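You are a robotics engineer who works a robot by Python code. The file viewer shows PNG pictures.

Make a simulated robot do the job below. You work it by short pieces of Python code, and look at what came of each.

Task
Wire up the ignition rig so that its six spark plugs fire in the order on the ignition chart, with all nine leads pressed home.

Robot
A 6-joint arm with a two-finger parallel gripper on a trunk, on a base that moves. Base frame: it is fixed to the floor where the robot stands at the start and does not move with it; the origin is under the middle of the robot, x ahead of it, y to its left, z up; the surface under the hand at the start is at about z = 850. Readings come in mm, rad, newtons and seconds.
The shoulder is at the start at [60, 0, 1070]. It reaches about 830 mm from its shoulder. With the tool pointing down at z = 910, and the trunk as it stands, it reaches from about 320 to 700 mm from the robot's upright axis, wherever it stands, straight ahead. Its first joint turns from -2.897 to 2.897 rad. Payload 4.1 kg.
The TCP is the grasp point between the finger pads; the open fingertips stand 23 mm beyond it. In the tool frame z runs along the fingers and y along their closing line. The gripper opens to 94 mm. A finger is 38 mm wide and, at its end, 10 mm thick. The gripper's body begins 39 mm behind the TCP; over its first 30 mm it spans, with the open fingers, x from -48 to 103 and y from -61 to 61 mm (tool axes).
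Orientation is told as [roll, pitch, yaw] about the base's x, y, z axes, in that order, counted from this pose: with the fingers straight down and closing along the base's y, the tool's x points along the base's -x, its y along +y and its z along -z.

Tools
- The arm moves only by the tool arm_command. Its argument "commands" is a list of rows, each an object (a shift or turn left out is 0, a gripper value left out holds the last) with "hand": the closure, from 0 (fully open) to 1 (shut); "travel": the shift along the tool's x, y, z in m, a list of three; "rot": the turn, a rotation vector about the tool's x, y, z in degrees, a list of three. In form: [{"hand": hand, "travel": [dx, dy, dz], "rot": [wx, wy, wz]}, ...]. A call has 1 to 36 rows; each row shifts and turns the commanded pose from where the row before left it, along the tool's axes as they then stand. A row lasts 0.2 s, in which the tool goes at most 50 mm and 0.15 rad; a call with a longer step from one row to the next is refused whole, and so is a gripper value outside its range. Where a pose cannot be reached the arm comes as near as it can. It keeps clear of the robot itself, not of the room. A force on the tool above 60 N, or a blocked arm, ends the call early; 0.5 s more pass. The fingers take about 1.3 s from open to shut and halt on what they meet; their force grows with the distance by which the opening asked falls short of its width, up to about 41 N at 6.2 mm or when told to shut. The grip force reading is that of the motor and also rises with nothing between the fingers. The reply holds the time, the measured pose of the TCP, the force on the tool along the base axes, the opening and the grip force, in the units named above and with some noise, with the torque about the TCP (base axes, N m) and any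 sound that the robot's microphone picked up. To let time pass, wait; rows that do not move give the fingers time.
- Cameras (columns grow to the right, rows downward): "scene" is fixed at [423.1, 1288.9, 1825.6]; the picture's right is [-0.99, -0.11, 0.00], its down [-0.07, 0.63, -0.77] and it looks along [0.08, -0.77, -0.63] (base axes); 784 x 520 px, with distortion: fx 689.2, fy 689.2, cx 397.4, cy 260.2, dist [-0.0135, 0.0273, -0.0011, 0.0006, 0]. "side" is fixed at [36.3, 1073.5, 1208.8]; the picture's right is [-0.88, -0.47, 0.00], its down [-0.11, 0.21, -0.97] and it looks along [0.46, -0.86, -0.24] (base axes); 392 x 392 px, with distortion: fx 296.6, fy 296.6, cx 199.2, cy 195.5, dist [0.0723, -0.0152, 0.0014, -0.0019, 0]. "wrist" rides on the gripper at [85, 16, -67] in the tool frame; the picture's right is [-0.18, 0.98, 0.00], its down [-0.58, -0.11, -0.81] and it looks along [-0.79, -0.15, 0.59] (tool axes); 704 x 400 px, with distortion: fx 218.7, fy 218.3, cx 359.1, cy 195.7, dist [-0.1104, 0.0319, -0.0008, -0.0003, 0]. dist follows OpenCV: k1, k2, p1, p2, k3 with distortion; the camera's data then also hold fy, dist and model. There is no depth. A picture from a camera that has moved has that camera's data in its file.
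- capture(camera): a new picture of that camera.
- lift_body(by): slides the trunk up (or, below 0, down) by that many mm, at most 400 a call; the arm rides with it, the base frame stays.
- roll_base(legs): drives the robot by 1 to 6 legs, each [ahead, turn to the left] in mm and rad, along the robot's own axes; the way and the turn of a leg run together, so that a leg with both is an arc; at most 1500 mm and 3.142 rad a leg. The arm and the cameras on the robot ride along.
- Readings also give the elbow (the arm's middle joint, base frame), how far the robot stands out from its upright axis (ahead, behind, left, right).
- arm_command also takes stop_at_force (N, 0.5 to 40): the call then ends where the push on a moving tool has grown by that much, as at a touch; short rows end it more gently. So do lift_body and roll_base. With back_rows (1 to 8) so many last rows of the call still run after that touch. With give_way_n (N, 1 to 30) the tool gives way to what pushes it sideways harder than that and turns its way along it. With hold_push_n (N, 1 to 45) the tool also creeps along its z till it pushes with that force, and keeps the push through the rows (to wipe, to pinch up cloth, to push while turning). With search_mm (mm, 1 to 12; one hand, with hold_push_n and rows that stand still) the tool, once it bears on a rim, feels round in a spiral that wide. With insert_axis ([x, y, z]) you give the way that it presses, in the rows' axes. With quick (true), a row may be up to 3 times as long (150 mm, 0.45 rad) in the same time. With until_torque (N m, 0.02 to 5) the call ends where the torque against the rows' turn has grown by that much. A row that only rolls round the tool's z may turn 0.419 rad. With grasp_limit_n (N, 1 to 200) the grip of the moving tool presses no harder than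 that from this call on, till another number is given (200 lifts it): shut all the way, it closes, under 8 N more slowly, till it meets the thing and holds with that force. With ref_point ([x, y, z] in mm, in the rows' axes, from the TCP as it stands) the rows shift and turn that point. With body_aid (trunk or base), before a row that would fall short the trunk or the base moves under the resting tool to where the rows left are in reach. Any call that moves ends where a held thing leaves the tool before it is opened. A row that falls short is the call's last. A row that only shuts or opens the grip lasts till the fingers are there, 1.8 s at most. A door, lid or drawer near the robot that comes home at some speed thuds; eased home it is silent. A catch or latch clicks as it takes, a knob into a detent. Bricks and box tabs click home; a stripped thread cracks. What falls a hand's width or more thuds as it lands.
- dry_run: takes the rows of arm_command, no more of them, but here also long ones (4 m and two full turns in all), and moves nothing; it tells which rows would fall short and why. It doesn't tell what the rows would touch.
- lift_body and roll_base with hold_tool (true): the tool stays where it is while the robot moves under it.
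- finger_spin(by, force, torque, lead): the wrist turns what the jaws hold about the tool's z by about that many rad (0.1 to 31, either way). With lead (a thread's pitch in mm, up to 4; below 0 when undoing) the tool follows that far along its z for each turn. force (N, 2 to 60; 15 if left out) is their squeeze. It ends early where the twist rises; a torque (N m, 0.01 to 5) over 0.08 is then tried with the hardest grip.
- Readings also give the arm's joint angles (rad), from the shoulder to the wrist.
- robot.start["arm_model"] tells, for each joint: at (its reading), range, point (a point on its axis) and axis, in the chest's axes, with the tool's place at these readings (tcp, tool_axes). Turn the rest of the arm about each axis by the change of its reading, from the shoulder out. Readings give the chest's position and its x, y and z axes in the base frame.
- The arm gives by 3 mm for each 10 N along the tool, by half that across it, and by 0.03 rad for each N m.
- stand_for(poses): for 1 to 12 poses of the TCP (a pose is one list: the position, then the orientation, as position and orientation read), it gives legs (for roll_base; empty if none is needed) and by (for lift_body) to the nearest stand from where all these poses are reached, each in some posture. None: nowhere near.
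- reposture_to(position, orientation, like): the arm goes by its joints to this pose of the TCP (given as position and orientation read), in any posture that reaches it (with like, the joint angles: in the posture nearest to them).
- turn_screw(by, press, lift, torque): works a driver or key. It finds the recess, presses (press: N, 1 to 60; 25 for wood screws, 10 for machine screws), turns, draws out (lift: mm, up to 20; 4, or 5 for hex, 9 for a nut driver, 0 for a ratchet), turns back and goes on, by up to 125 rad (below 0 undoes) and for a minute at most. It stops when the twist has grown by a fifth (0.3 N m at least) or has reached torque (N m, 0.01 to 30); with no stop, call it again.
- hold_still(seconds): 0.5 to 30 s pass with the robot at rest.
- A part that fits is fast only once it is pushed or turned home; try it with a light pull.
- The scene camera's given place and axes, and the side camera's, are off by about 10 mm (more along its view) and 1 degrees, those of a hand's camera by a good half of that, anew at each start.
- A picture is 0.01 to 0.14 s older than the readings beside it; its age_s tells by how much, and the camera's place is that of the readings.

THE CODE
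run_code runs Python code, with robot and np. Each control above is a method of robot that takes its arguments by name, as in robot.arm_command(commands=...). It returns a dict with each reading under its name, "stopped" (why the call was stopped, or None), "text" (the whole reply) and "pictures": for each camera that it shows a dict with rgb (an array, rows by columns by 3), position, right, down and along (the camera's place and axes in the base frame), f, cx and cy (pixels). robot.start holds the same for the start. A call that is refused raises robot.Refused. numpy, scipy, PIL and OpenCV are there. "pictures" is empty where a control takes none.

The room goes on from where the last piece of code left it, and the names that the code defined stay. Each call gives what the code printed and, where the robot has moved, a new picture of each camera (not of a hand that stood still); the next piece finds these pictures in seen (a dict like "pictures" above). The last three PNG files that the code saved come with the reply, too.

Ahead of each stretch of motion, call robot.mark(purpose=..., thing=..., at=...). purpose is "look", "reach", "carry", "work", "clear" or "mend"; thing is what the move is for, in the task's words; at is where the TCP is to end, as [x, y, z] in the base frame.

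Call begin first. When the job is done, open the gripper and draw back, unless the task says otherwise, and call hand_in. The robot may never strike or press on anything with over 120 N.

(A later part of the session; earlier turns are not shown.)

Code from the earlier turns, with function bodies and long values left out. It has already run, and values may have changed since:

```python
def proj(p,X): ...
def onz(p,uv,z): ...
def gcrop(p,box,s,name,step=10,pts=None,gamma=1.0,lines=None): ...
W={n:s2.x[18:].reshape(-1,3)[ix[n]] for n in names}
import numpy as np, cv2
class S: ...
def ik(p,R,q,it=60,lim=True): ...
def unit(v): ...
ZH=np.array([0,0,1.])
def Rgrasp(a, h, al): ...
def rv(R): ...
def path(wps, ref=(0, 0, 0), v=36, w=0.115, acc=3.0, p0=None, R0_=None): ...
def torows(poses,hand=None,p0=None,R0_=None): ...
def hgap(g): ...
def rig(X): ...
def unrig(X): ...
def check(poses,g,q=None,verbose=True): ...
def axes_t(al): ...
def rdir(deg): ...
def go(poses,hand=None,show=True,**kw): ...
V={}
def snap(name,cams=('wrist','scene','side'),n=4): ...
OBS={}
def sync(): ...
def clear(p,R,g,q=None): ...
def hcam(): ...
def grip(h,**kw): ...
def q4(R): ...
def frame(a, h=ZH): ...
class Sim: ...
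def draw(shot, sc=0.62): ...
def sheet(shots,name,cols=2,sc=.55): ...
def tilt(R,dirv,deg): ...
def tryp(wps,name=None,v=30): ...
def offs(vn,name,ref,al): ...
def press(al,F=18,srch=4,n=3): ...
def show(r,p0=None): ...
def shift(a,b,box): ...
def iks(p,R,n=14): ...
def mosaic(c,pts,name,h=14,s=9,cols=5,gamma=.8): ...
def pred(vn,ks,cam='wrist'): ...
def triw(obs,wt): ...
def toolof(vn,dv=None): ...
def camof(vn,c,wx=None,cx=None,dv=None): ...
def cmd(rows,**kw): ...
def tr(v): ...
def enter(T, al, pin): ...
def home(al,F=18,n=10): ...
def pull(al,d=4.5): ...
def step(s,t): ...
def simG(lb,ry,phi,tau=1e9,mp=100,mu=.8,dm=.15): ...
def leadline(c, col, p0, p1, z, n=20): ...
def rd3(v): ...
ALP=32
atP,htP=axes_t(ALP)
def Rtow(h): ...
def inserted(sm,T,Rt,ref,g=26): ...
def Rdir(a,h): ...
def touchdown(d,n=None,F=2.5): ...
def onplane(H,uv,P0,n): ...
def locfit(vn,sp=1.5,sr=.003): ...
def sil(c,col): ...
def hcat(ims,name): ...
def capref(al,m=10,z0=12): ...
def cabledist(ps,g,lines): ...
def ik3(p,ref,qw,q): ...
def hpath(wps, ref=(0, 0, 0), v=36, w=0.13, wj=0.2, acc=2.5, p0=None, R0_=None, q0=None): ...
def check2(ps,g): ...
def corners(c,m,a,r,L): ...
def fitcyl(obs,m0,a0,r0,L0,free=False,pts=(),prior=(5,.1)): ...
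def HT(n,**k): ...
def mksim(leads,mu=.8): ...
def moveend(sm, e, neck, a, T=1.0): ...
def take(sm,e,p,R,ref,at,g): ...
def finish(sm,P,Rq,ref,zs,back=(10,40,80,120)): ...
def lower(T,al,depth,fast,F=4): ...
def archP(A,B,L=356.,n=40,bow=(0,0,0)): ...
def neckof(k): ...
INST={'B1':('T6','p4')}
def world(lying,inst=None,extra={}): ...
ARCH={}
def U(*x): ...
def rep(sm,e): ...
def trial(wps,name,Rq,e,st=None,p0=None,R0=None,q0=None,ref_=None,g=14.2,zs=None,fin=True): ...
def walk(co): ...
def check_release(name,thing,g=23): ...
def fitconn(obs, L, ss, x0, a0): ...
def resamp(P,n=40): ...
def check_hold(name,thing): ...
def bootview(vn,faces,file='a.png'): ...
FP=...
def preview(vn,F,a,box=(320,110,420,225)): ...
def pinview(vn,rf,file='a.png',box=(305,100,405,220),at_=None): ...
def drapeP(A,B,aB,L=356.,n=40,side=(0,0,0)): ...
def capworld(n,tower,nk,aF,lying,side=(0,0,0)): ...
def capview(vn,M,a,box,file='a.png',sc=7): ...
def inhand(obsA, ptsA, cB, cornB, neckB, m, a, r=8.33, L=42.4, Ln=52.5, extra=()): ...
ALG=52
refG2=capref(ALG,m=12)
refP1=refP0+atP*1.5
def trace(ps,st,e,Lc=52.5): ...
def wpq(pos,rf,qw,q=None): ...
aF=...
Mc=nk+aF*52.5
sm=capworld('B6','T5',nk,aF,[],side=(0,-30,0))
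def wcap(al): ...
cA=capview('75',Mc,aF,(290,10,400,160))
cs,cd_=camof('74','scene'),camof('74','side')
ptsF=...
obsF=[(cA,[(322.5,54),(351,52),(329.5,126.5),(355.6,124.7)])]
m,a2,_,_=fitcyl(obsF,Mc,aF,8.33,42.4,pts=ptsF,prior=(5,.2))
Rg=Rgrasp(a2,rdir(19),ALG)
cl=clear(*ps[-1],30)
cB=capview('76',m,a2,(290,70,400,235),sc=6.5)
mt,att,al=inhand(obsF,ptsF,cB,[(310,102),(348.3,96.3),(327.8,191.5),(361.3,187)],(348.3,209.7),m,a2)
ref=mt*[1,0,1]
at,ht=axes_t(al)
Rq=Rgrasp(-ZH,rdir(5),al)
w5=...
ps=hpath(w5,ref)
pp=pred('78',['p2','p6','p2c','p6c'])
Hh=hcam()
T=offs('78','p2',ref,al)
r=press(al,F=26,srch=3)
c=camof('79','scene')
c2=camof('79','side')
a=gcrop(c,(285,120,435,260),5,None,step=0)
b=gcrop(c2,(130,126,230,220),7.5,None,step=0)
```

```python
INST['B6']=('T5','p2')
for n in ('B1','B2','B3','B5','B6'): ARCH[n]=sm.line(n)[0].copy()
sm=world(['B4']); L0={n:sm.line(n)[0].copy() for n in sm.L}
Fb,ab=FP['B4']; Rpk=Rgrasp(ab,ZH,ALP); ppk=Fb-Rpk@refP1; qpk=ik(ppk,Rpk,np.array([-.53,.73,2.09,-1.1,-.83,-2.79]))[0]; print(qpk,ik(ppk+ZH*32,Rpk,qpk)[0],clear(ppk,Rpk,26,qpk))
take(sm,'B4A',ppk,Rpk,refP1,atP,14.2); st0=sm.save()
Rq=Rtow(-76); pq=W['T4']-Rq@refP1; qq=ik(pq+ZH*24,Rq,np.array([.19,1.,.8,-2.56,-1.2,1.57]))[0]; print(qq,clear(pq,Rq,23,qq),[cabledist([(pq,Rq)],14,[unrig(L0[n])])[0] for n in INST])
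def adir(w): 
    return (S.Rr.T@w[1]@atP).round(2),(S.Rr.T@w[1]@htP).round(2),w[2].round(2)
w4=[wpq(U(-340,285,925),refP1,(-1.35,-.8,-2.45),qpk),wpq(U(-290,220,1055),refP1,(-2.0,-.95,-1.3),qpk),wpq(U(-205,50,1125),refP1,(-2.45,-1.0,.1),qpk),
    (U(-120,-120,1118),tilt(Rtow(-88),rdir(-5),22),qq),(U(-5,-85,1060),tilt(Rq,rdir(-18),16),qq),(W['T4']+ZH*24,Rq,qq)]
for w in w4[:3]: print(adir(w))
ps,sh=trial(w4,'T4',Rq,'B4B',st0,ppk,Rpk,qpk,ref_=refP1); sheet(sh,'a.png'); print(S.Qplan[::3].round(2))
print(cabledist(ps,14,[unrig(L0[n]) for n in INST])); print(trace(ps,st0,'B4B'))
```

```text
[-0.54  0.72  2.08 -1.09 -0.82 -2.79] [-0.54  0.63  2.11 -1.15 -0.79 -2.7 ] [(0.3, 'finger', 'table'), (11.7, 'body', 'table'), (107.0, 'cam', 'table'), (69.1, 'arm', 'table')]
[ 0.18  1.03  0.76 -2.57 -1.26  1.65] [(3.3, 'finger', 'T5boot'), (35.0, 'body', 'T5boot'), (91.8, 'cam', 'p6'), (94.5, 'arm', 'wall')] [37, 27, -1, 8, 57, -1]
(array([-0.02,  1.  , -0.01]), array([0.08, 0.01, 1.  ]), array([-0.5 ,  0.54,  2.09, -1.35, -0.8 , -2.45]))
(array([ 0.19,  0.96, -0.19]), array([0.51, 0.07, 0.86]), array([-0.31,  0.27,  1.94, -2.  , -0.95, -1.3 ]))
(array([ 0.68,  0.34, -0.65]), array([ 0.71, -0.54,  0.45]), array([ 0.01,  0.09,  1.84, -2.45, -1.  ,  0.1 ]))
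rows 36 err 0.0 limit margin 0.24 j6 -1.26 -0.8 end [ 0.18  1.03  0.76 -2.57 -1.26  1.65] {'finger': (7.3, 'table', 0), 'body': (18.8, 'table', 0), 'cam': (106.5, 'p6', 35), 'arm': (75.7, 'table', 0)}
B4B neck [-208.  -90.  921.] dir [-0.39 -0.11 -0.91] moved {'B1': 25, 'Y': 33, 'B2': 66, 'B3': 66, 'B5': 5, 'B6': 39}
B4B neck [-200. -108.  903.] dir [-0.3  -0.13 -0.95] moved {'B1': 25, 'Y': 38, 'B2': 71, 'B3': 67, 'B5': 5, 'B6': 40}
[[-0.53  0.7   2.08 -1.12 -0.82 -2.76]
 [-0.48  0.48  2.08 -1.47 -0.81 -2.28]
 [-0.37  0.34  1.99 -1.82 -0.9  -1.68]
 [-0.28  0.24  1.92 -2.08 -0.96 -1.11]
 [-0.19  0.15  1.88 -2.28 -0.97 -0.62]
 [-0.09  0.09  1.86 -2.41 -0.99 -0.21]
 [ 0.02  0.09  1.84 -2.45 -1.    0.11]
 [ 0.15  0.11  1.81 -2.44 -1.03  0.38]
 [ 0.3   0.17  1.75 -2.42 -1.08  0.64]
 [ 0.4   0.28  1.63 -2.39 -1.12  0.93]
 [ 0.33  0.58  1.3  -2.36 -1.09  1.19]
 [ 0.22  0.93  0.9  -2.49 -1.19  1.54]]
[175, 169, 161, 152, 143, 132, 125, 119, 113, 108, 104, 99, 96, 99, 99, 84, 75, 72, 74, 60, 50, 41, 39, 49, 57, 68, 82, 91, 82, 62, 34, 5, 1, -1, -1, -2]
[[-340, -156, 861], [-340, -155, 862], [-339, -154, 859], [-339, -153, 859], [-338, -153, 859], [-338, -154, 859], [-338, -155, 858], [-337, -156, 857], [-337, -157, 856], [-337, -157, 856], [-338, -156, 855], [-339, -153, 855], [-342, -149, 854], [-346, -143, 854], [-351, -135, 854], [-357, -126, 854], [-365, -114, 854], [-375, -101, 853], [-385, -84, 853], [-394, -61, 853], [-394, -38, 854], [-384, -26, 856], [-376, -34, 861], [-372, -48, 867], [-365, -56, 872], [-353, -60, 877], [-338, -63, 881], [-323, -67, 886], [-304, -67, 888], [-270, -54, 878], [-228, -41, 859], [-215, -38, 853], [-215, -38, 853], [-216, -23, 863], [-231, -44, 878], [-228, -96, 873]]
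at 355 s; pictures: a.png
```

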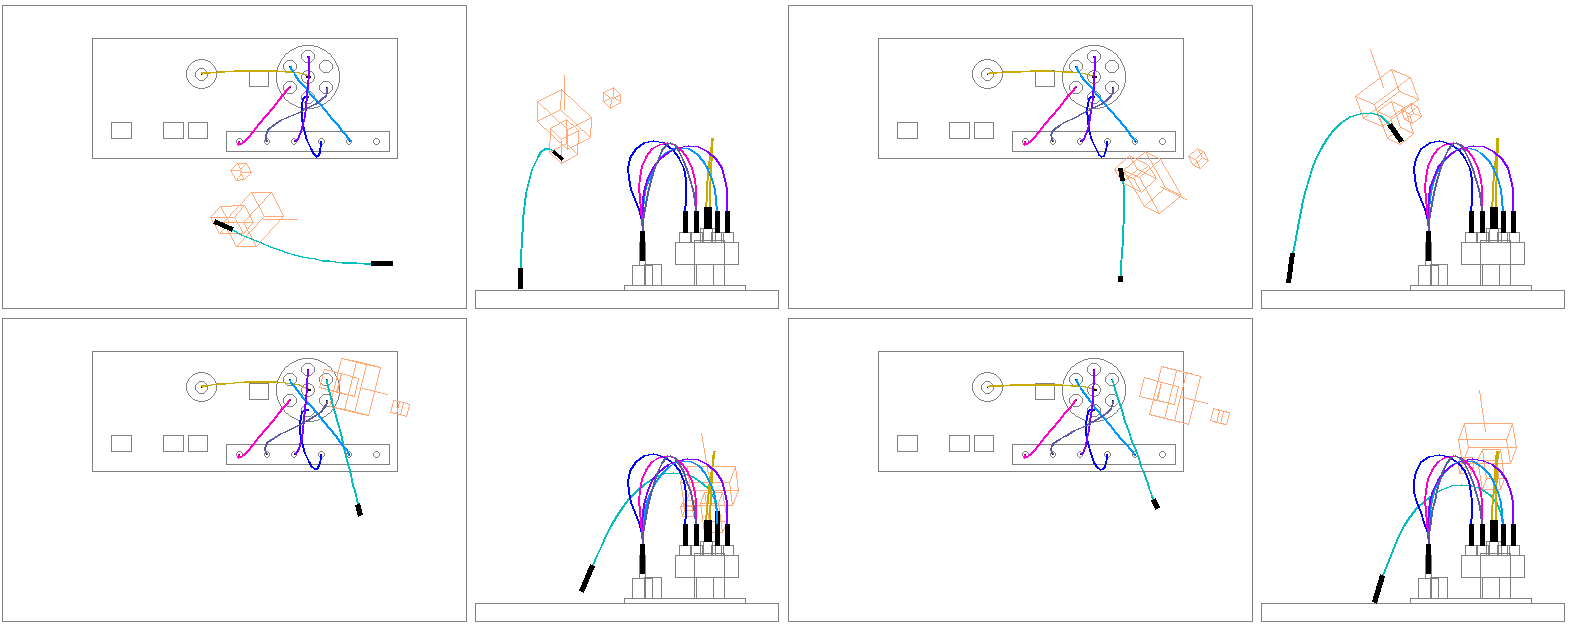

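```python
w4=[wpq(U(-338,285,925),refP1,(-1.35,-.8,-2.45),qpk),wpq(U(-262,215,1072),refP1,(-2.05,-1.0,-1.3),qpk),wpq(U(-182,45,1138),refP1,(-2.48,-1.08,.1),qpk),
    (U(-110,-135,1120),tilt(Rtow(-88),rdir(-14),22),qq),(U(-2,-92,1055),tilt(Rq,rdir(-27),16),qq),(W['T4']+ZH*24,Rq,qq)]
ps,sh=trial(w4,'T4',Rq,'B4B',st0,ppk,Rpk,qpk,ref_=refP1); sheet(sh,'a.png')
print(cabledist(ps,14,[unrig(sm.line(n)[0]) for n in INST])); print(trace(ps,st0,'B4B'))
sync(); print(S.q); pr=S.p+S.R@refP1; Rs=S.R.copy(); qpre=ik(ppk+ZH*32,Rpk,qpk)[0]
wps=[(pr-Rs[:,2]*35+ZH*5,Rs),wpq(U(-190,70,990),refP1,(-1.8,.3,2.15)),wpq(U(-215,100,1010),refP1,(-1.7,-.3,1.8)),wpq(U(-265,190,1015),refP1,(-1.45,-.6,-.3)),wpq(U(-330,275,960),refP1,(-1.2,-.77,-2.25)),(Fb+ZH*32,Rpk,qpre)]
psA=hpath(wps,refP1,w=.146,wj=.24,v=40,acc=2); gsA=[26]*3+[32]*(len(psA)-3); ok=check2(psA,gsA); print(cabledist(psA,32,[unrig(L0[k]) for k in INST])); print(S.Qplan[:12].round(2))
print([tuple(rig(p).round().astype(int)) for p,R in psA[::2]])
```

```text
rows 37 err 0.0 limit margin 0.24 j6 -1.26 -0.8 end [ 0.18  1.03  0.76 -2.57 -1.26  1.65] {'finger': (7.2, 'table', 0), 'body': (18.7, 'table', 0), 'cam': (106.5, 'p6', 36), 'arm': (75.7, 'table', 0)}
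B4B neck [-203.  -93.  911.] dir [-0.36 -0.1  -0.93] moved {'B1': 25, 'Y': 34, 'B2': 68, 'B3': 67, 'B5': 5, 'B6': 39}
B4B neck [-202. -105.  903.] dir [-0.32 -0.11 -0.94] moved {'B1': 26, 'Y': 38, 'B2': 72, 'B3': 67, 'B5': 5, 'B6': 41}
[174, 168, 158, 143, 124, 108, 99, 101, 97, 90, 84, 84, 88, 85, 79, 74, 73, 62, 49, 40, 39, 43, 52, 62, 69, 77, 85, 92, 94, 75, 60, 60, 49, 32, 21, 10, 4]
[[-340, -156, 861], [-340, -155, 862], [-340, -154, 859], [-339, -152, 859], [-339, -152, 859], [-338, -153, 858], [-337, -152, 857], [-336, -150, 857], [-335, -148, 856], [-334, -146, 855], [-332, -144, 855], [-331, -140, 855], [-331, -134, 854], [-334, -126, 854], [-339, -115, 854], [-345, -102, 853], [-354, -86, 853], [-363, -64, 854], [-369, -36, 854], [-370, -25, 858], [-369, -34, 863], [-367, -47, 868], [-362, -53, 871], [-357, -55, 875], [-350, -59, 879], [-343, -68, 882], [-334, -77, 886], [-324, -86, 888], [-312, -92, 890], [-298, -91, 890], [-266, -78, 877], [-224, -63, 856], [-218, -61, 853], [-218, -61, 853], [-219, -46, 859], [-232, -55, 871], [-222, -98, 862]]
[-0.38  0.59  1.95 -1.98  0.56  2.45]
rows 37 err 0.0 limit margin 0.30 j6 -0.79 0.58 end [-0.54  0.63  2.11 -1.15 -0.79 -2.7 ] {'finger': (3.9, 'p2', 0), 'body': (34.2, 'p1', 0), 'cam': (54.2, 'table', 0), 'arm': (99.4, 'table', 36)}
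[12, 14, 43, 69, 78, 81, 83, 85, 82, 82, 83, 85, 90, 95, 96, 97, 99, 102, 98, 93, 94, 96, 85, 76, 72, 72, 74, 82, 95, 111, 129, 148, 161, 168, 172, 175, 176]
[[-0.4   0.56  1.97 -1.95  0.57  2.44]
 [-0.43  0.48  2.04 -1.89  0.58  2.39]
 [-0.43  0.33  2.16 -1.84  0.49  2.29]
 [-0.4   0.2   2.25 -1.81  0.32  2.17]
 [-0.34  0.14  2.27 -1.77  0.14  2.06]
 [-0.28  0.11  2.26 -1.75 -0.05  1.98]
 [-0.23  0.12  2.25 -1.72 -0.23  1.88]
 [-0.21  0.12  2.24 -1.69 -0.33  1.73]
 [-0.21  0.13  2.24 -1.66 -0.38  1.57]
 [-0.22  0.14  2.24 -1.64 -0.41  1.42]
 [-0.22  0.14  2.24 -1.62 -0.44  1.26]
 [-0.23  0.15  2.24 -1.6  -0.46  1.1 ]]
[(-132, 76, 956), (-188, 72, 995), (-224, 67, 1021), (-231, 76, 1033), (-241, 92, 1035), (-247, 104, 1035), (-252, 116, 1035), (-256, 126, 1035), (-261, 137, 1035), (-266, 148, 1035), (-272, 160, 1035), (-280, 173, 1033), (-289, 187, 1029), (-298, 201, 1022), (-308, 215, 1012), (-319, 229, 1000), (-329, 242, 984), (-339, 255, 946), (-344, 261, 911)]
at 355 s; pictures: a.png
```

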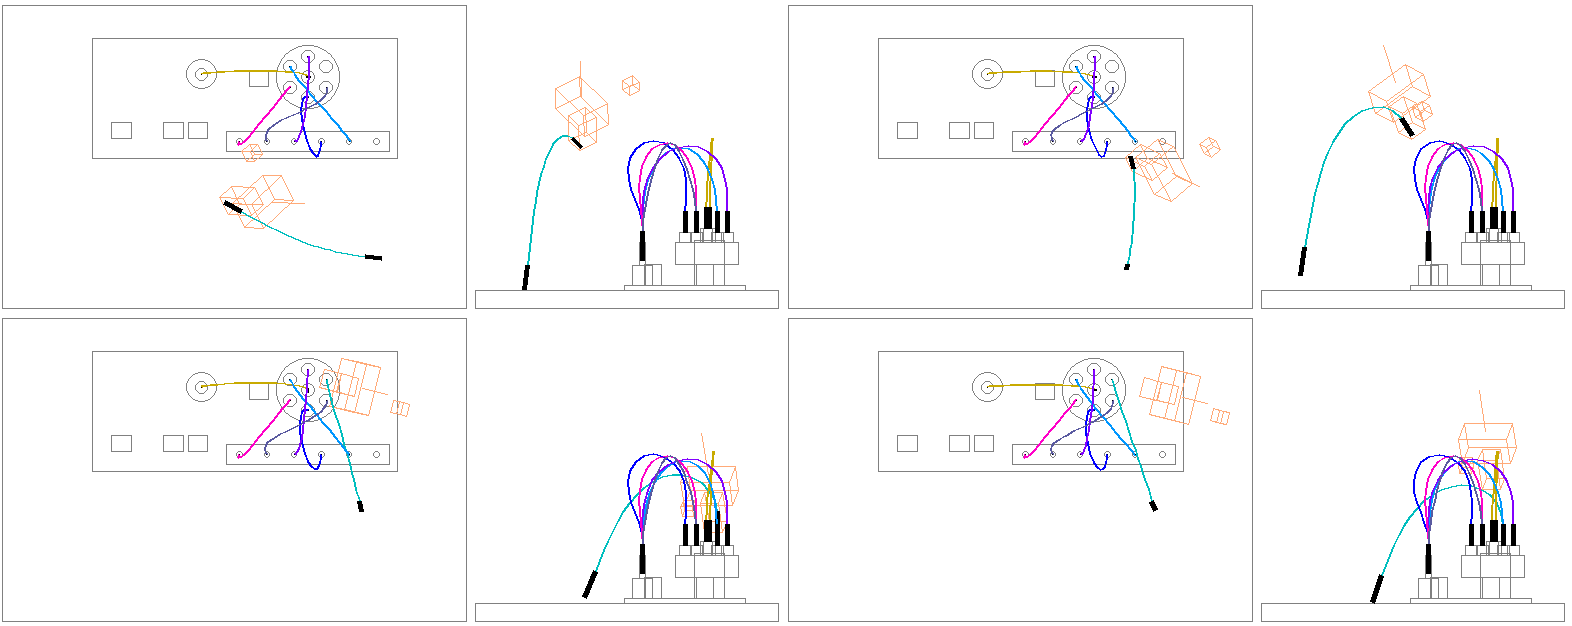

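```python
wps=[(pr-Rs[:,2]*35+ZH*5,Rs),wpq(U(-190,72,990),refP1,(-1.8,.3,2.0)),wpq(U(-218,105,1008),refP1,(-1.7,-.3,1.4)),wpq(U(-265,190,1010),refP1,(-1.45,-.6,-.3)),wpq(U(-330,275,955),refP1,(-1.2,-.77,-2.25)),(Fb+ZH*32,Rpk,qpre)]
psA=hpath(wps,refP1,w=.147,wj=.24,v=40,acc=2); gsA=[26]*3+[32]*(len(psA)-3); ok=check2(psA,gsA); assert ok and len(psA)<=36
assert max(np.linalg.norm(r_['rot']) for r_ in torows(psA,None))<8.55
robot.mark(purpose='clear',thing='blue lead cap on spark plug 2',at=S.p.tolist()); grip(hgap(26))
robot.mark(purpose='reach',thing='blue lead (pin for the fourth tower)',at=ppk.tolist())
r=go(psA,[hgap(g) for g in gsA]); snap('80')
c=preview('80',Fb,ab)
```

```text
rows 35 err 0.0 limit margin 0.30 j6 -0.79 0.58 end [-0.54  0.63  2.11 -1.15 -0.79 -2.7 ] {'finger': (3.8, 'p2', 0), 'body': (34.3, 'p1', 0), 'cam': (54.3, 'table', 0), 'arm': (99.4, 'table', 34)}
gap 26.2 gf 0.0 F [ 0.1 -0.2 -1. ] p [593.8 122.  949.7] None []
t 363.9 p [409.4 343.7 913.2] err [0.79 1.89 2.1 ] [ 0.31 -0.53  0.23] F [-0.1  1.6 -0.5] M [-0.01, 0.01, 0.02] gap 32.3 gf 0.0 q [-0.54  0.63  2.11 -1.15 -0.8  -2.72] cz 1068.7 | None ["joints allow a turn about the tool's z of: [5.585, -0.175]"]
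[[346.2, 162.1], [367.0, 160.1], [349.8, 201.3], [370.9, 199.3], [354.8, 142.3], [361.7, 214.6]]
at 364 s; pictures: scene, wrist, side, a.png
```

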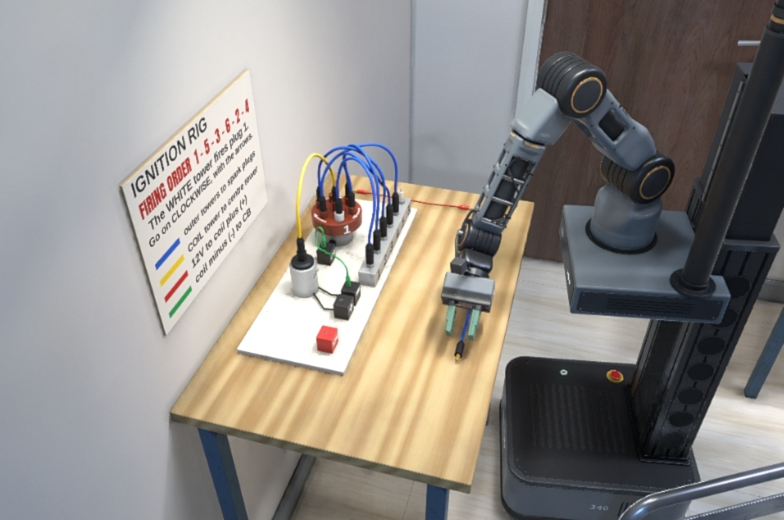

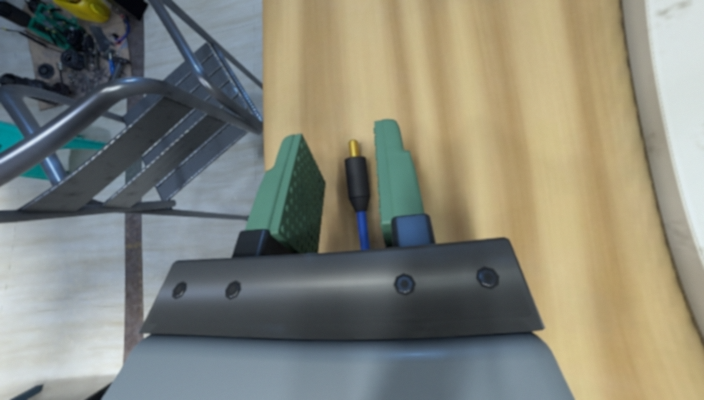

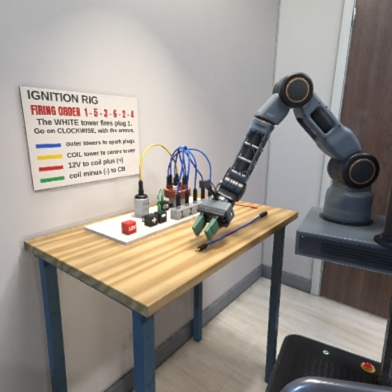

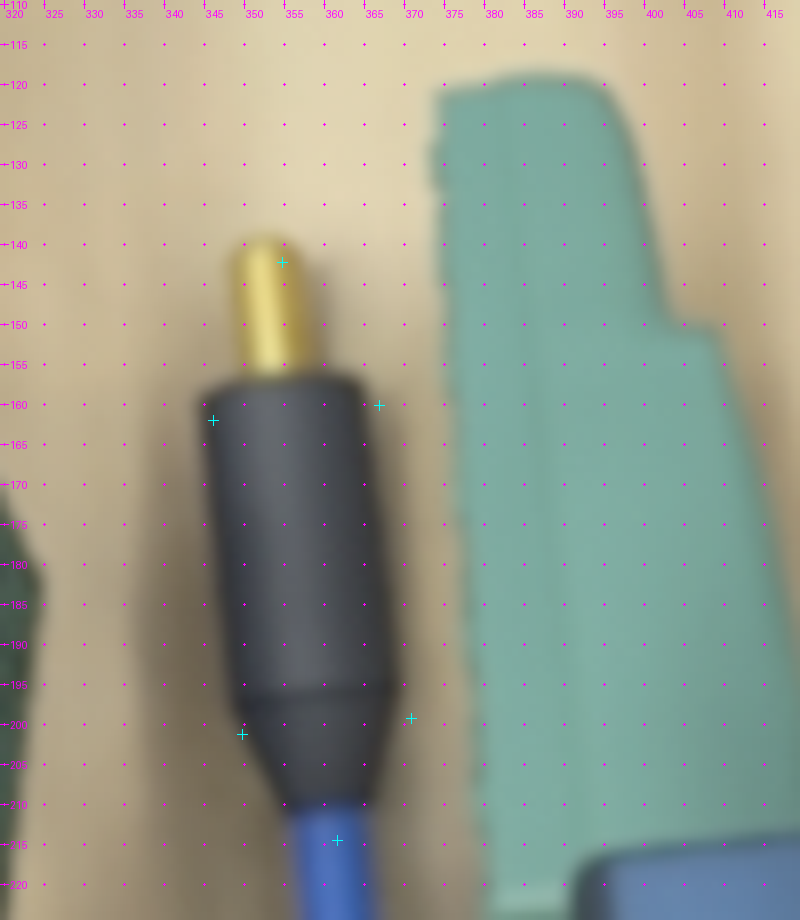

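```python
Fb=onz(c,np.array([354.5,158.2]),858.3); Nb=onz(c,np.array([360.5,210.5]),858.3); ab=unit(Fb-Nb); print(rig(Fb),S.Rr.T@ab); Rpk=Rgrasp(ab,ZH,ALP)
robot.mark(purpose='reach',thing='blue lead (pin for the fourth tower)',at=(Fb-Rpk@refP1).tolist())
sync(); ps=path([(Fb+ZH*3,Rpk)],refP1,v=14); go(ps,hgap(26)); touchdown(9)
snap('81',('wrist',)); print(rig(S.p+S.R@refP1)); pinview('81',refP1)
```

```text
[-345.43  292.77  858.3 ] [-0.03  1.    0.  ]
t 365.6 p [407.2 341.6 881.4] err [-1.05 -2.7  -0.7 ] [-0.43 -0.09 -0.38] F [ 0.2 -0.2  0.6] M [0.03, -0.02, -0.02] gap 26.4 gf 0.0 q [-0.53  0.72  2.08 -1.11 -0.82 -2.78] cz 1068.7 | None ["joints allow a turn about the tool's z of: [5.76, -0.175]"]
t 367.0 moved [ 1.64  2.3  -2.2 ] F [ 0.31 -0.05  1.1 ] M [0.03 0.04 0.01] gap 26.4 ["stopped in row 5: the force on the tool changed by as much as was asked; the commanded pose now lies on the row's line, as far along as the tool got"]
[-344.12  292.09  858.19]
[[345.3, 120.1], [347.6, 143.8], [334.3, 144.7], [360.7, 142.3], [338.8, 194.7], [365.9, 192.0]]
at 367 s; pictures: scene, wrist, side, a.png
```

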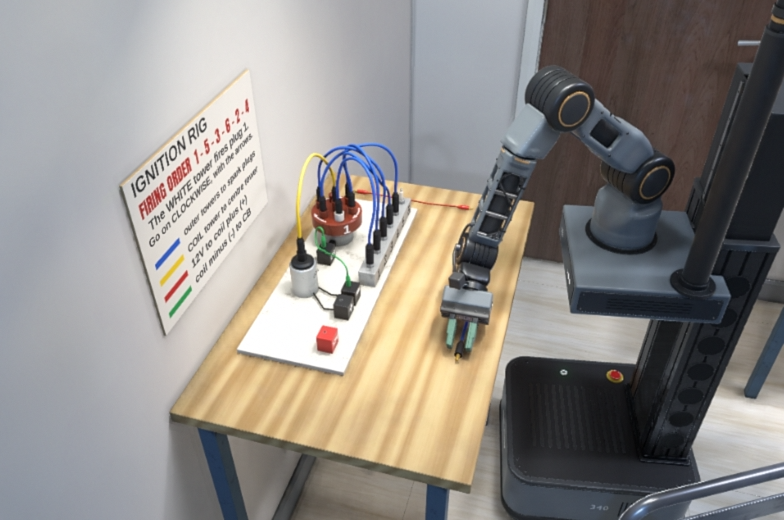

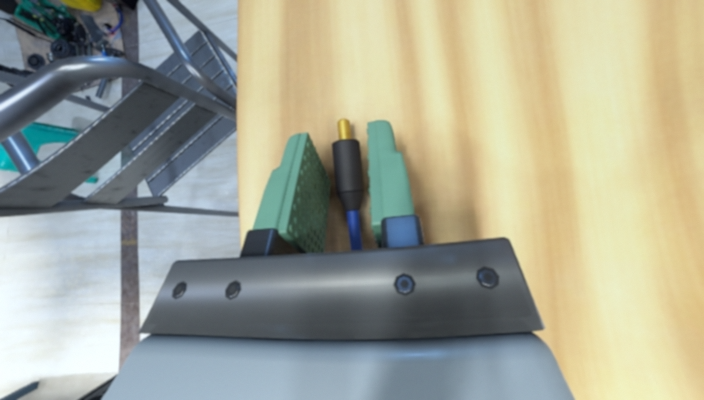

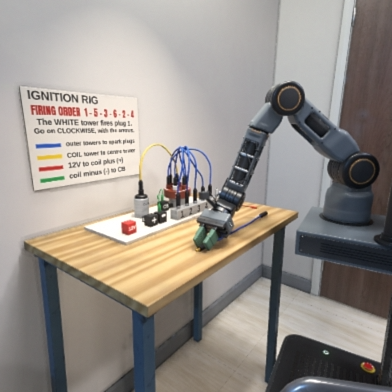

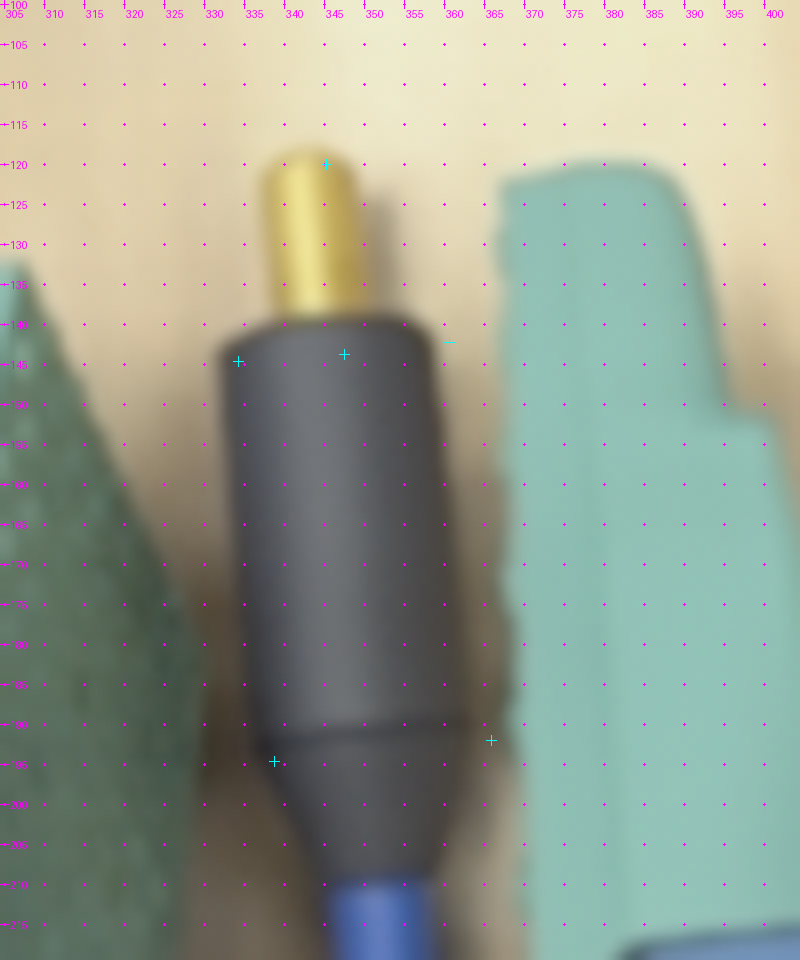

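```python
ref=refP1+atP*.8; al=ALP
sync(); ps=hpath(w4,ref,w=.142,wj=.22); assert check2(ps,14.3) and len(ps)<=36
grip(1.0); assert 13.5<S.gap<15
sync(); ps=hpath(w4,ref,w=.142,wj=.22); assert len(ps)<=36
robot.mark(purpose='carry',thing='blue lead to the fourth tower (clockwise from white)',at=(W['T4']-Rq@ref).tolist())
r=go(ps); snap('82')
pp=pred('82',['T4']); print(pp)
Hh=hcam(); gcrop(V['82']['wrist'],(280,50,460,190),6,'a.png',pts=list(pp.values())+[proj(Hh,ref+atP*14)],gamma=.8)
c=camof('82','scene'); c2=camof('82','side')
a=gcrop(c,(285,125,475,260),5,None,step=0); b=gcrop(c2,(130,130,250,220),7.5,None,step=0); hcat([a,b],'b.png')
```

```text
rows 35 err 0.0 limit margin 0.25 j6 -1.26 -0.8 end [ 0.18  1.03  0.76 -2.57 -1.26  1.65] {'finger': (7.3, 'table', 0), 'body': (19.2, 'table', 0), 'cam': (107.0, 'p6', 34), 'arm': (76.5, 'table', 0)}
gap 14.3 gf 41.0 F [-0.9  0.5  0.5] p [409.  343.7 879.2] None []
t 375.3 p [ 712.1  -27.2 1010.2] err [ 2.59 -0.06 -0.94] [ 0.08 -0.03  0.08] F [ 0.2 -0.3 -0.3] M [0.02, 0.01, 0.0] gap 14.3 gf 40.4 q [ 0.18  1.05  0.73 -2.57 -1.27  1.65] cz 1068.7 | None ["joints allow a turn about the tool's z of: [1.222, -4.538]"]
{'T4': array([347.36, 102.35])}
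at 378 s; pictures: scene, wrist, side, a.png, b.png
```

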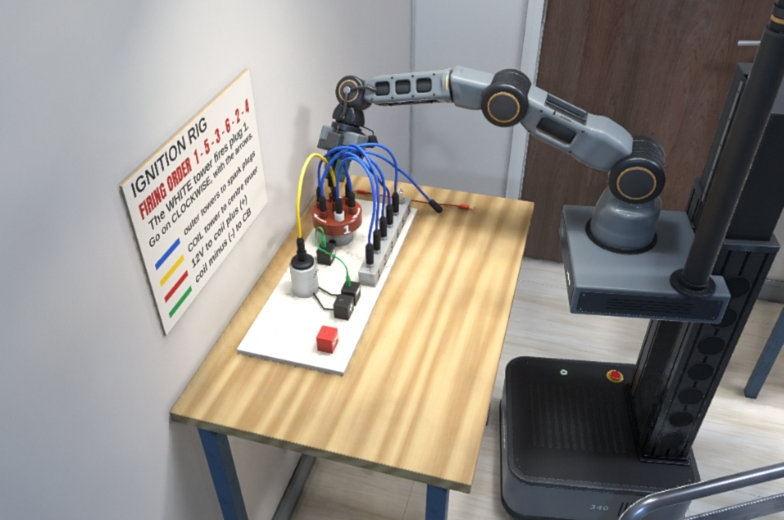

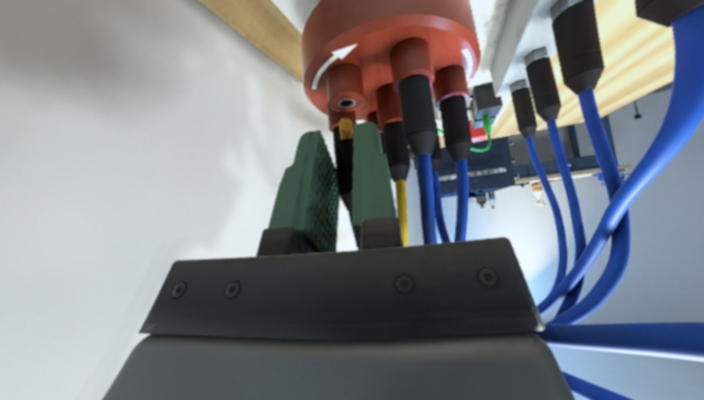

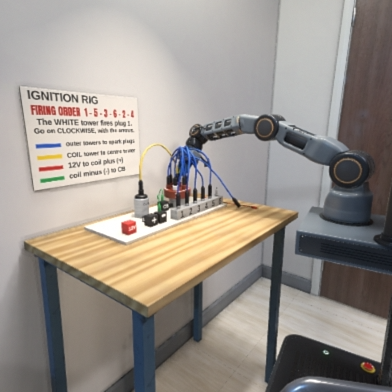

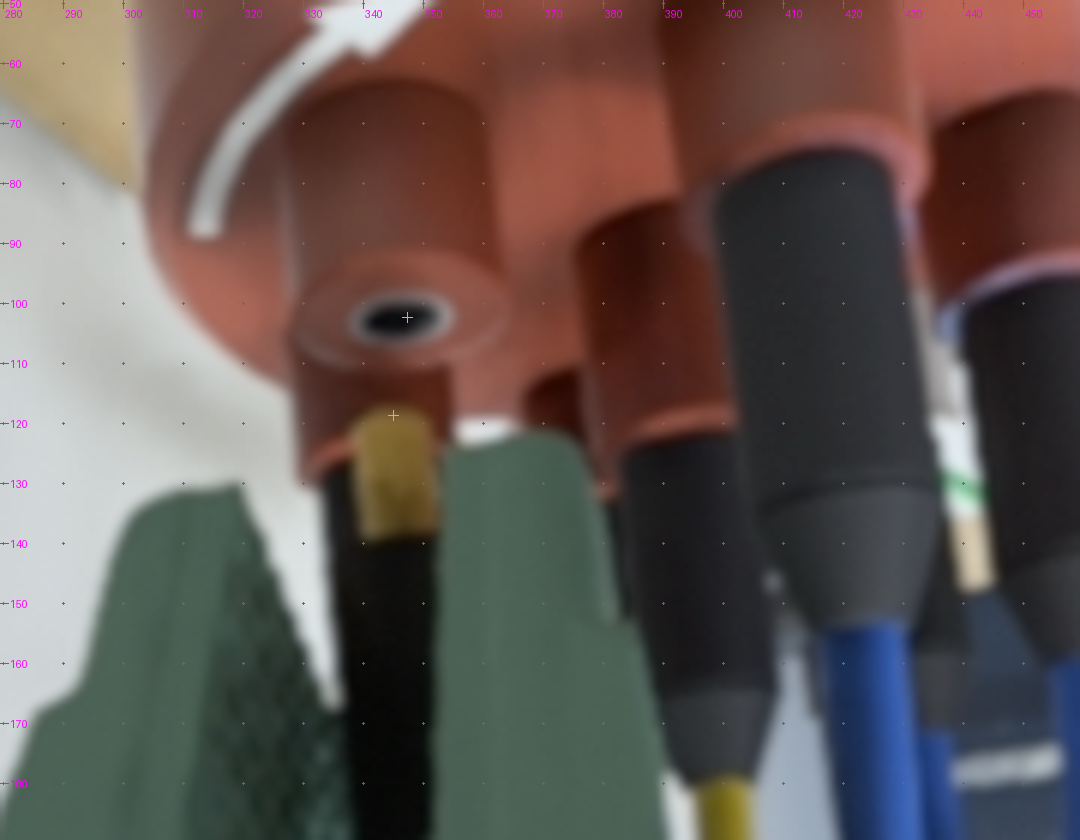

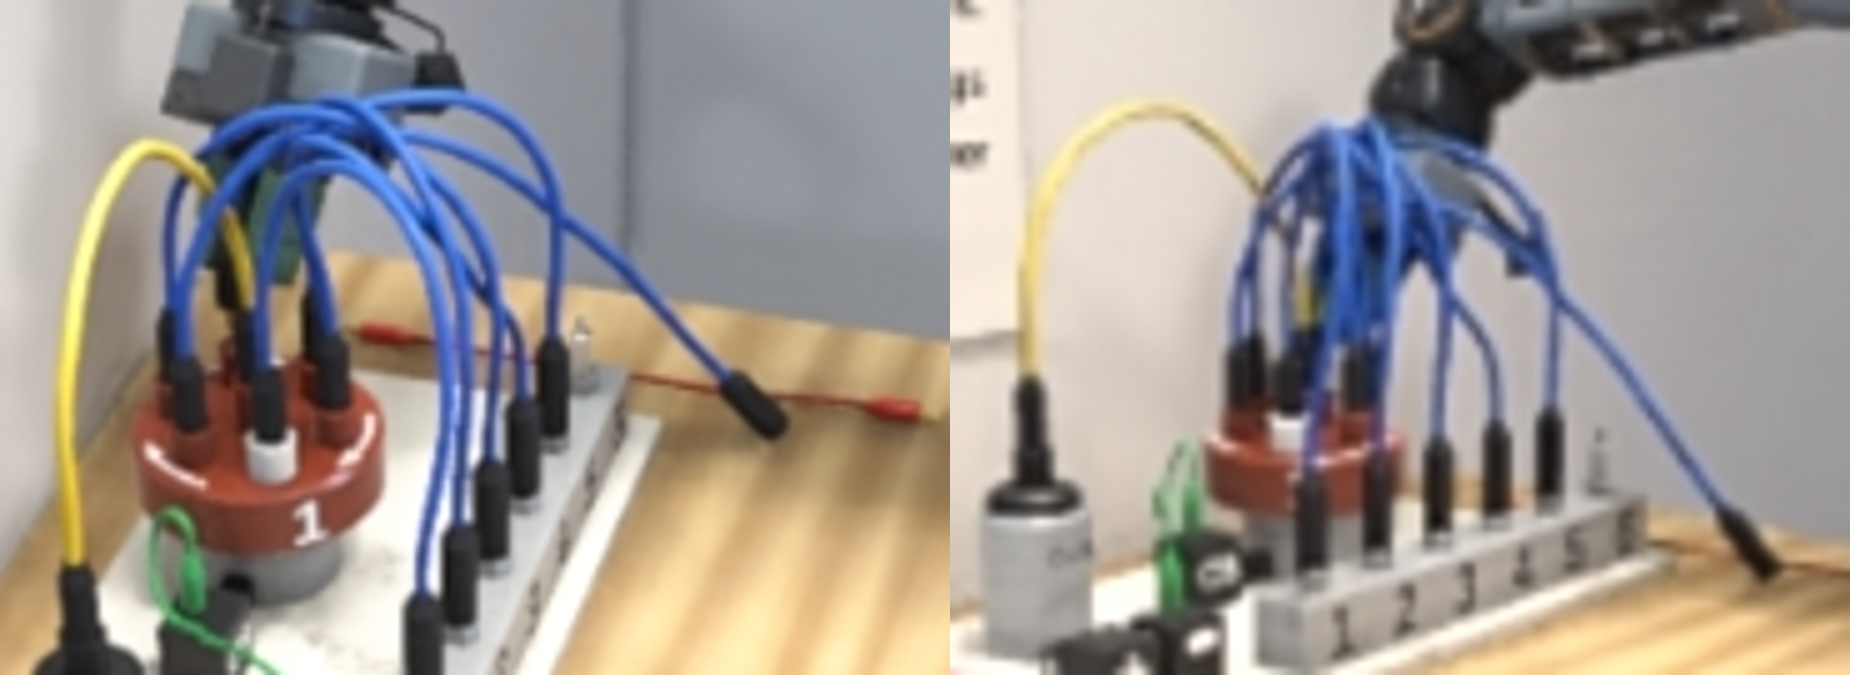

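```python
OBS[('82','wrist')]={'T4':(346.4,102.4)}
locfit('82'); T=offs('82','T4',ref+np.array([0,.1,0]),al)
robot.mark(purpose='work',thing='blue lead into the fourth tower',at=(S.p+S.R@T).tolist())
sync(); enter(T,al,14); r=press(al,F=26,srch=3)
if 'snap' in r['text']: check_hold('T4','blue lead in the fourth tower')
snap('83'); c=camof('83','scene'); c2=camof('83','side')
a=gcrop(c,(412,182,457,227),16,None,step=5,gamma=.7); b=gcrop(c2,(218,183,253,218),21,None,step=5,gamma=.7); hcat([a,b],'a.png')
```

```text
dv [-0.43  0.29  0.02  0.    0.01  0.  ] res [0.0, -0.0]
T4 along 23.11  toward hand 1.15  y 1.76 | tool(fit)-reading [-0.43  0.29  0.02]
t 380.2 moved [ -3.24  -0.64 -11.3 ] F [ 0.82 -0.07  0.4 ] M [ 0.01 -0.09 -0.01] gap 14.3 ["stopped in row 7: the force on the tool changed by as much as was asked; the commanded pose now lies on the row's line, as far along as the tool got"]
left to home 11.8
moved [  1.15  -1.43 -12.2 ] F [-4.5  -1.57  2.1 ] M [-0.02, 0.14, 0.06] gap 14.3 t 384.5
mean force: [1.55, -0.74, 9.18]
joints allow a turn about the tool's z of: [1.396, -4.538]
the tool went since the first touch: [0.7, -1.3, -13.2]
heard: snap
stopped in row 3: it sank and bears again, or is held from two sides; the commanded pose is now the measured one
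t 385.4 moved [0.08 0.12 0.1 ] F [-2.73 -1.27 -5.4 ] M [-0.12  0.07  0.04] gap 14.3 ['mean force: [-2.16, -0.64, -5.55]']
pull 5.3 N, moved 0.1
at 385 s; pictures: scene, wrist, side, a.png
```

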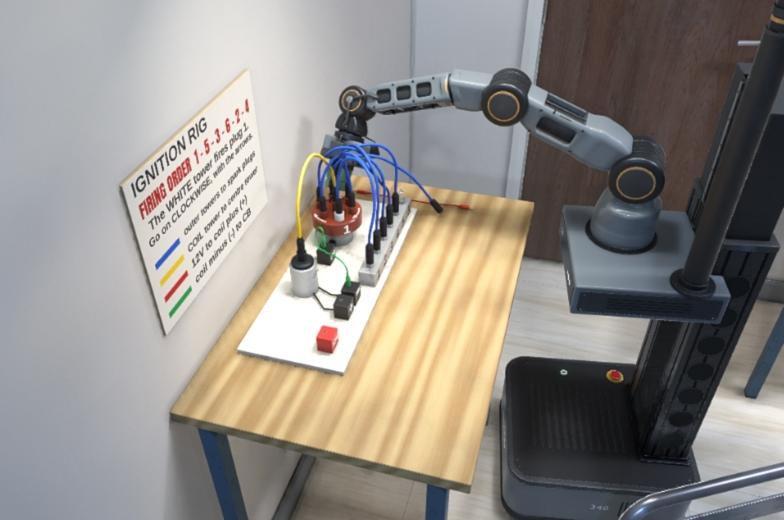

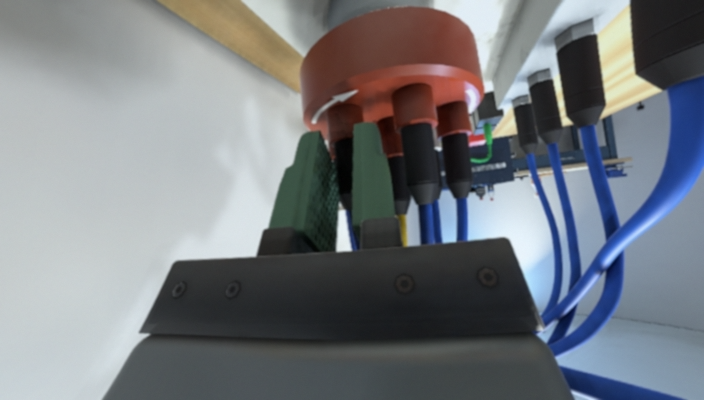

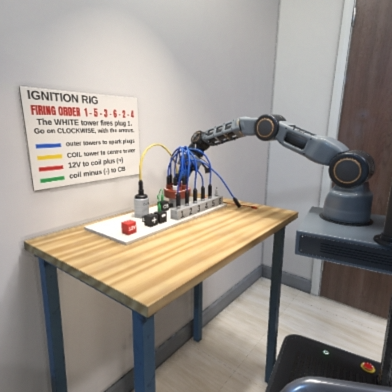

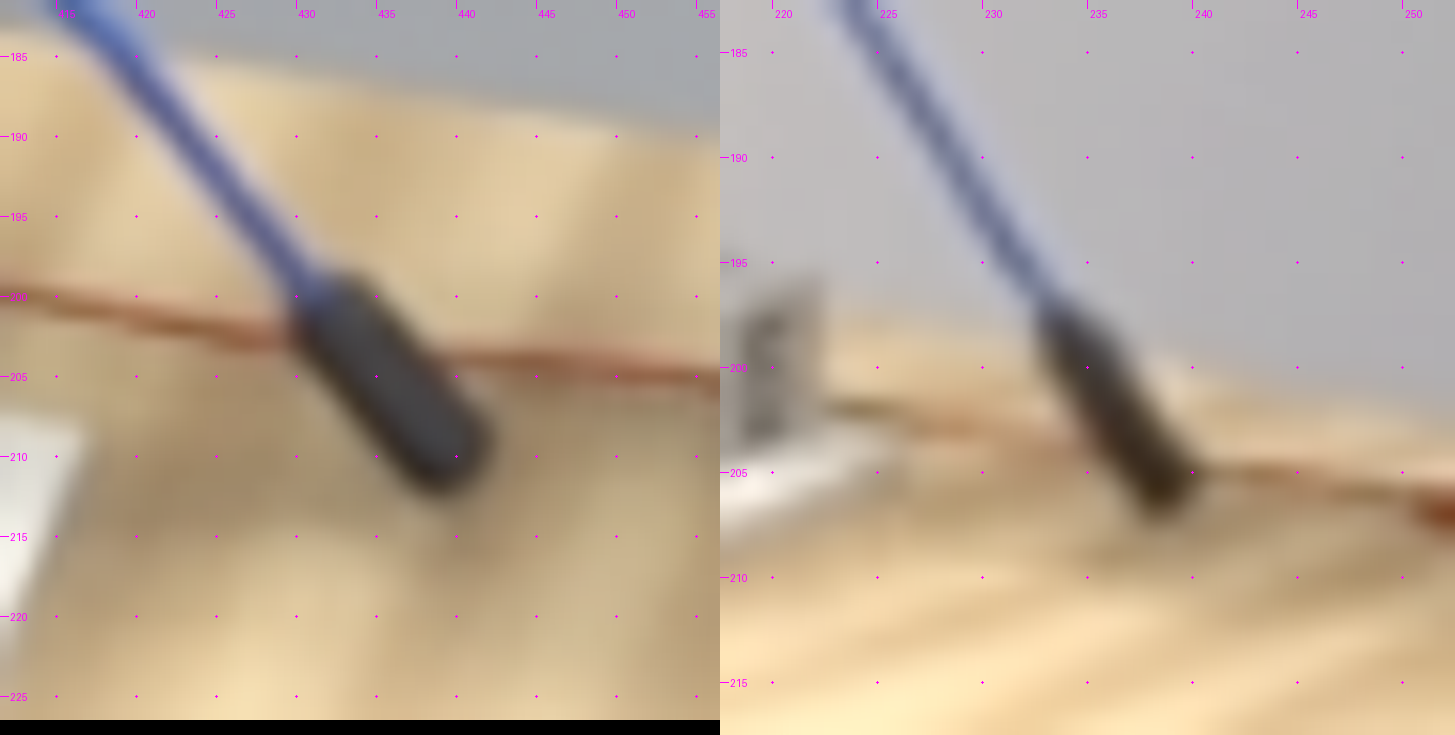

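```python
nk,aF=fitconn([(c,0,(431,199.7),.5),(c2,0,(233.4,197.3),.5),(c,1,(440,210.5),.6),(c2,1,(239.4,206),.5)],52.5,[0,52.5],U(-190,-150,900),rd3([-.5,-.3,-.8]))
Mc=nk+aF*52.5; print(rig(nk),S.Rr.T@aF,rig(Mc),S.q)
for hh in (-60,-50,-40,-30):
    Rg=Rgrasp(aF,rdir(hh),ALG); pg=Mc-Rg@refG2; Rq=Rgrasp(-ZH,rdir(hh),ALG); pq=W['p6']-ZH*31.5-Rq@refG2
    print(hh,[q.round(2).tolist() for q in iks(pg,Rg,12) if q[4]<0],clear(pg,Rg,32),'|',[q.round(2).tolist() for q in iks(pq,Rq,10) if q[4]<0],clear(pq,Rq,27))
```

```text
res [ 0.1  0.1 -0.3 -0.4  0.1 -0.4 -0.1  0.7 -0. ]
[-184.99 -156.68  896.81] [-0.36 -0.45 -0.82] [-203.74 -180.13  853.75] [ 0.2   1.05  0.82 -2.5  -1.21  1.57]
-60 [[0.38, 0.59, 1.9, -2.63, -0.71, 1.5]] [(12.1, 'finger', 'table'), (46.3, 'body', 'p6'), (69.3, 'cam', 'table')] | [[0.43, 0.64, 1.82, -1.86, -0.92, 0.87]] [(8.0, 'finger', 'p6'), (50.0, 'body', 'p6'), (52.5, 'cam', 'table')]
-50 [[0.35, 0.53, 2.02, -2.59, -0.49, 1.61]] [(14.4, 'finger', 'table'), (50.5, 'body', 'p6'), (69.7, 'cam', 'table')] | [[0.41, 0.59, 1.92, -1.69, -0.8, 0.83]] [(8.0, 'finger', 'p6'), (50.0, 'body', 'p6'), (52.5, 'cam', 'table')]
-40 [[0.3, 0.48, 2.11, -2.6, -0.27, 1.78]] [(11.2, 'finger', 'table'), (54.5, 'body', 'p6'), (65.3, 'cam', 'table')] | [[0.38, 0.54, 2.01, -1.47, -0.68, 0.77]] [(8.0, 'finger', 'p6'), (50.0, 'body', 'p6'), (52.5, 'cam', 'table')]
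-30 [] [(8.3, 'finger', 'table'), (57.5, 'body', 'table'), (57.7, 'cam', 'table')] | [[0.34, 0.51, 2.08, -1.2, -0.57, 0.67]] [(8.0, 'finger', 'p6'), (47.9, 'body', 'p5'), (52.5, 'cam', 'table')]
at 385 s; pictures: none, as the robot has not moved
```

```python
Rg=Rgrasp(aF,rdir(-55),ALG); pg=Mc-Rg@refG2; qg=ik(pg,Rg,np.array([.36,.56,1.96,-2.6,-.6,1.55]))[0]; qpre=ik(pg-Rg[:,2]*48,Rg,qg)[0]; print(qg,qpre)
sync(); pr=S.p+S.R@refG2; Rs=S.R.copy()
wps=[(pr-Rs[:,2]*45+rdir(-76)*8,Rs),(U(-35,-150,1025),.2),(U(-160,-210,970),.75),(Mc-Rg[:,2]*48,Rg,qpre)]
ps=hpath(wps,refG2); gs=[23]*3+[38]*(len(ps)-3); ok=check2(ps,gs)
B4d=drapeP(neckof('T4'),rig(nk),S.Rr.T@aF); cd=cabledist(ps,38,[unrig(B4d)]); print(cd); assert ok and min(cd[3:])>10
robot.mark(purpose='clear',thing='blue lead in the fourth tower',at=S.p.tolist()); grip(hgap(23))
robot.mark(purpose='reach',thing='blue lead cap (for spark plug 6)',at=pg.tolist())
r=go(ps,[hgap(g) for g in gs]); snap('84')
cA=capview('84',Mc,aF,(290,10,400,160))
```

```text
[ 0.36  0.56  1.96 -2.61 -0.6   1.56] [ 0.4   0.45  1.97 -2.68 -0.71  1.61]
rows 13 err 0.0 limit margin 0.18 j6 -1.28 -0.71 end [ 0.4   0.45  1.97 -2.68 -0.71  1.61] {'finger': (1.9, 'T4boot', 0), 'body': (43.6, 'T5boot', 0), 'cam': (94.6, 'p6', 0), 'arm': (94.0, 'wall', 0)}
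[0, 6, 23, 29, 39, 46, 50, 52, 51, 44, 30, 23, 22]
gap 23.4 gf 0.2 F [-0.4  0.3  0. ] p [709.9 -28.6 986.9] None []
t 389.9 p [ 480.2 -117.4  940.4] err [2.58 0.85 1.71] [ 0.28 -0.39 -0.39] F [-0.1  0.7  0.5] M [0.0, -0.01, 0.03] gap 38.4 gf 0.0 q [ 0.39  0.45  1.96 -2.67 -0.7   1.61] cz 1069.4 | None ["joints allow a turn about the tool's z of: [1.396, -4.538]"]
[[325.7, 52.9], [353.9, 48.3], [337.8, 125.8], [364.5, 121.6], [353.7, 140.1]]
at 390 s; pictures: scene, wrist, side, a.png
```

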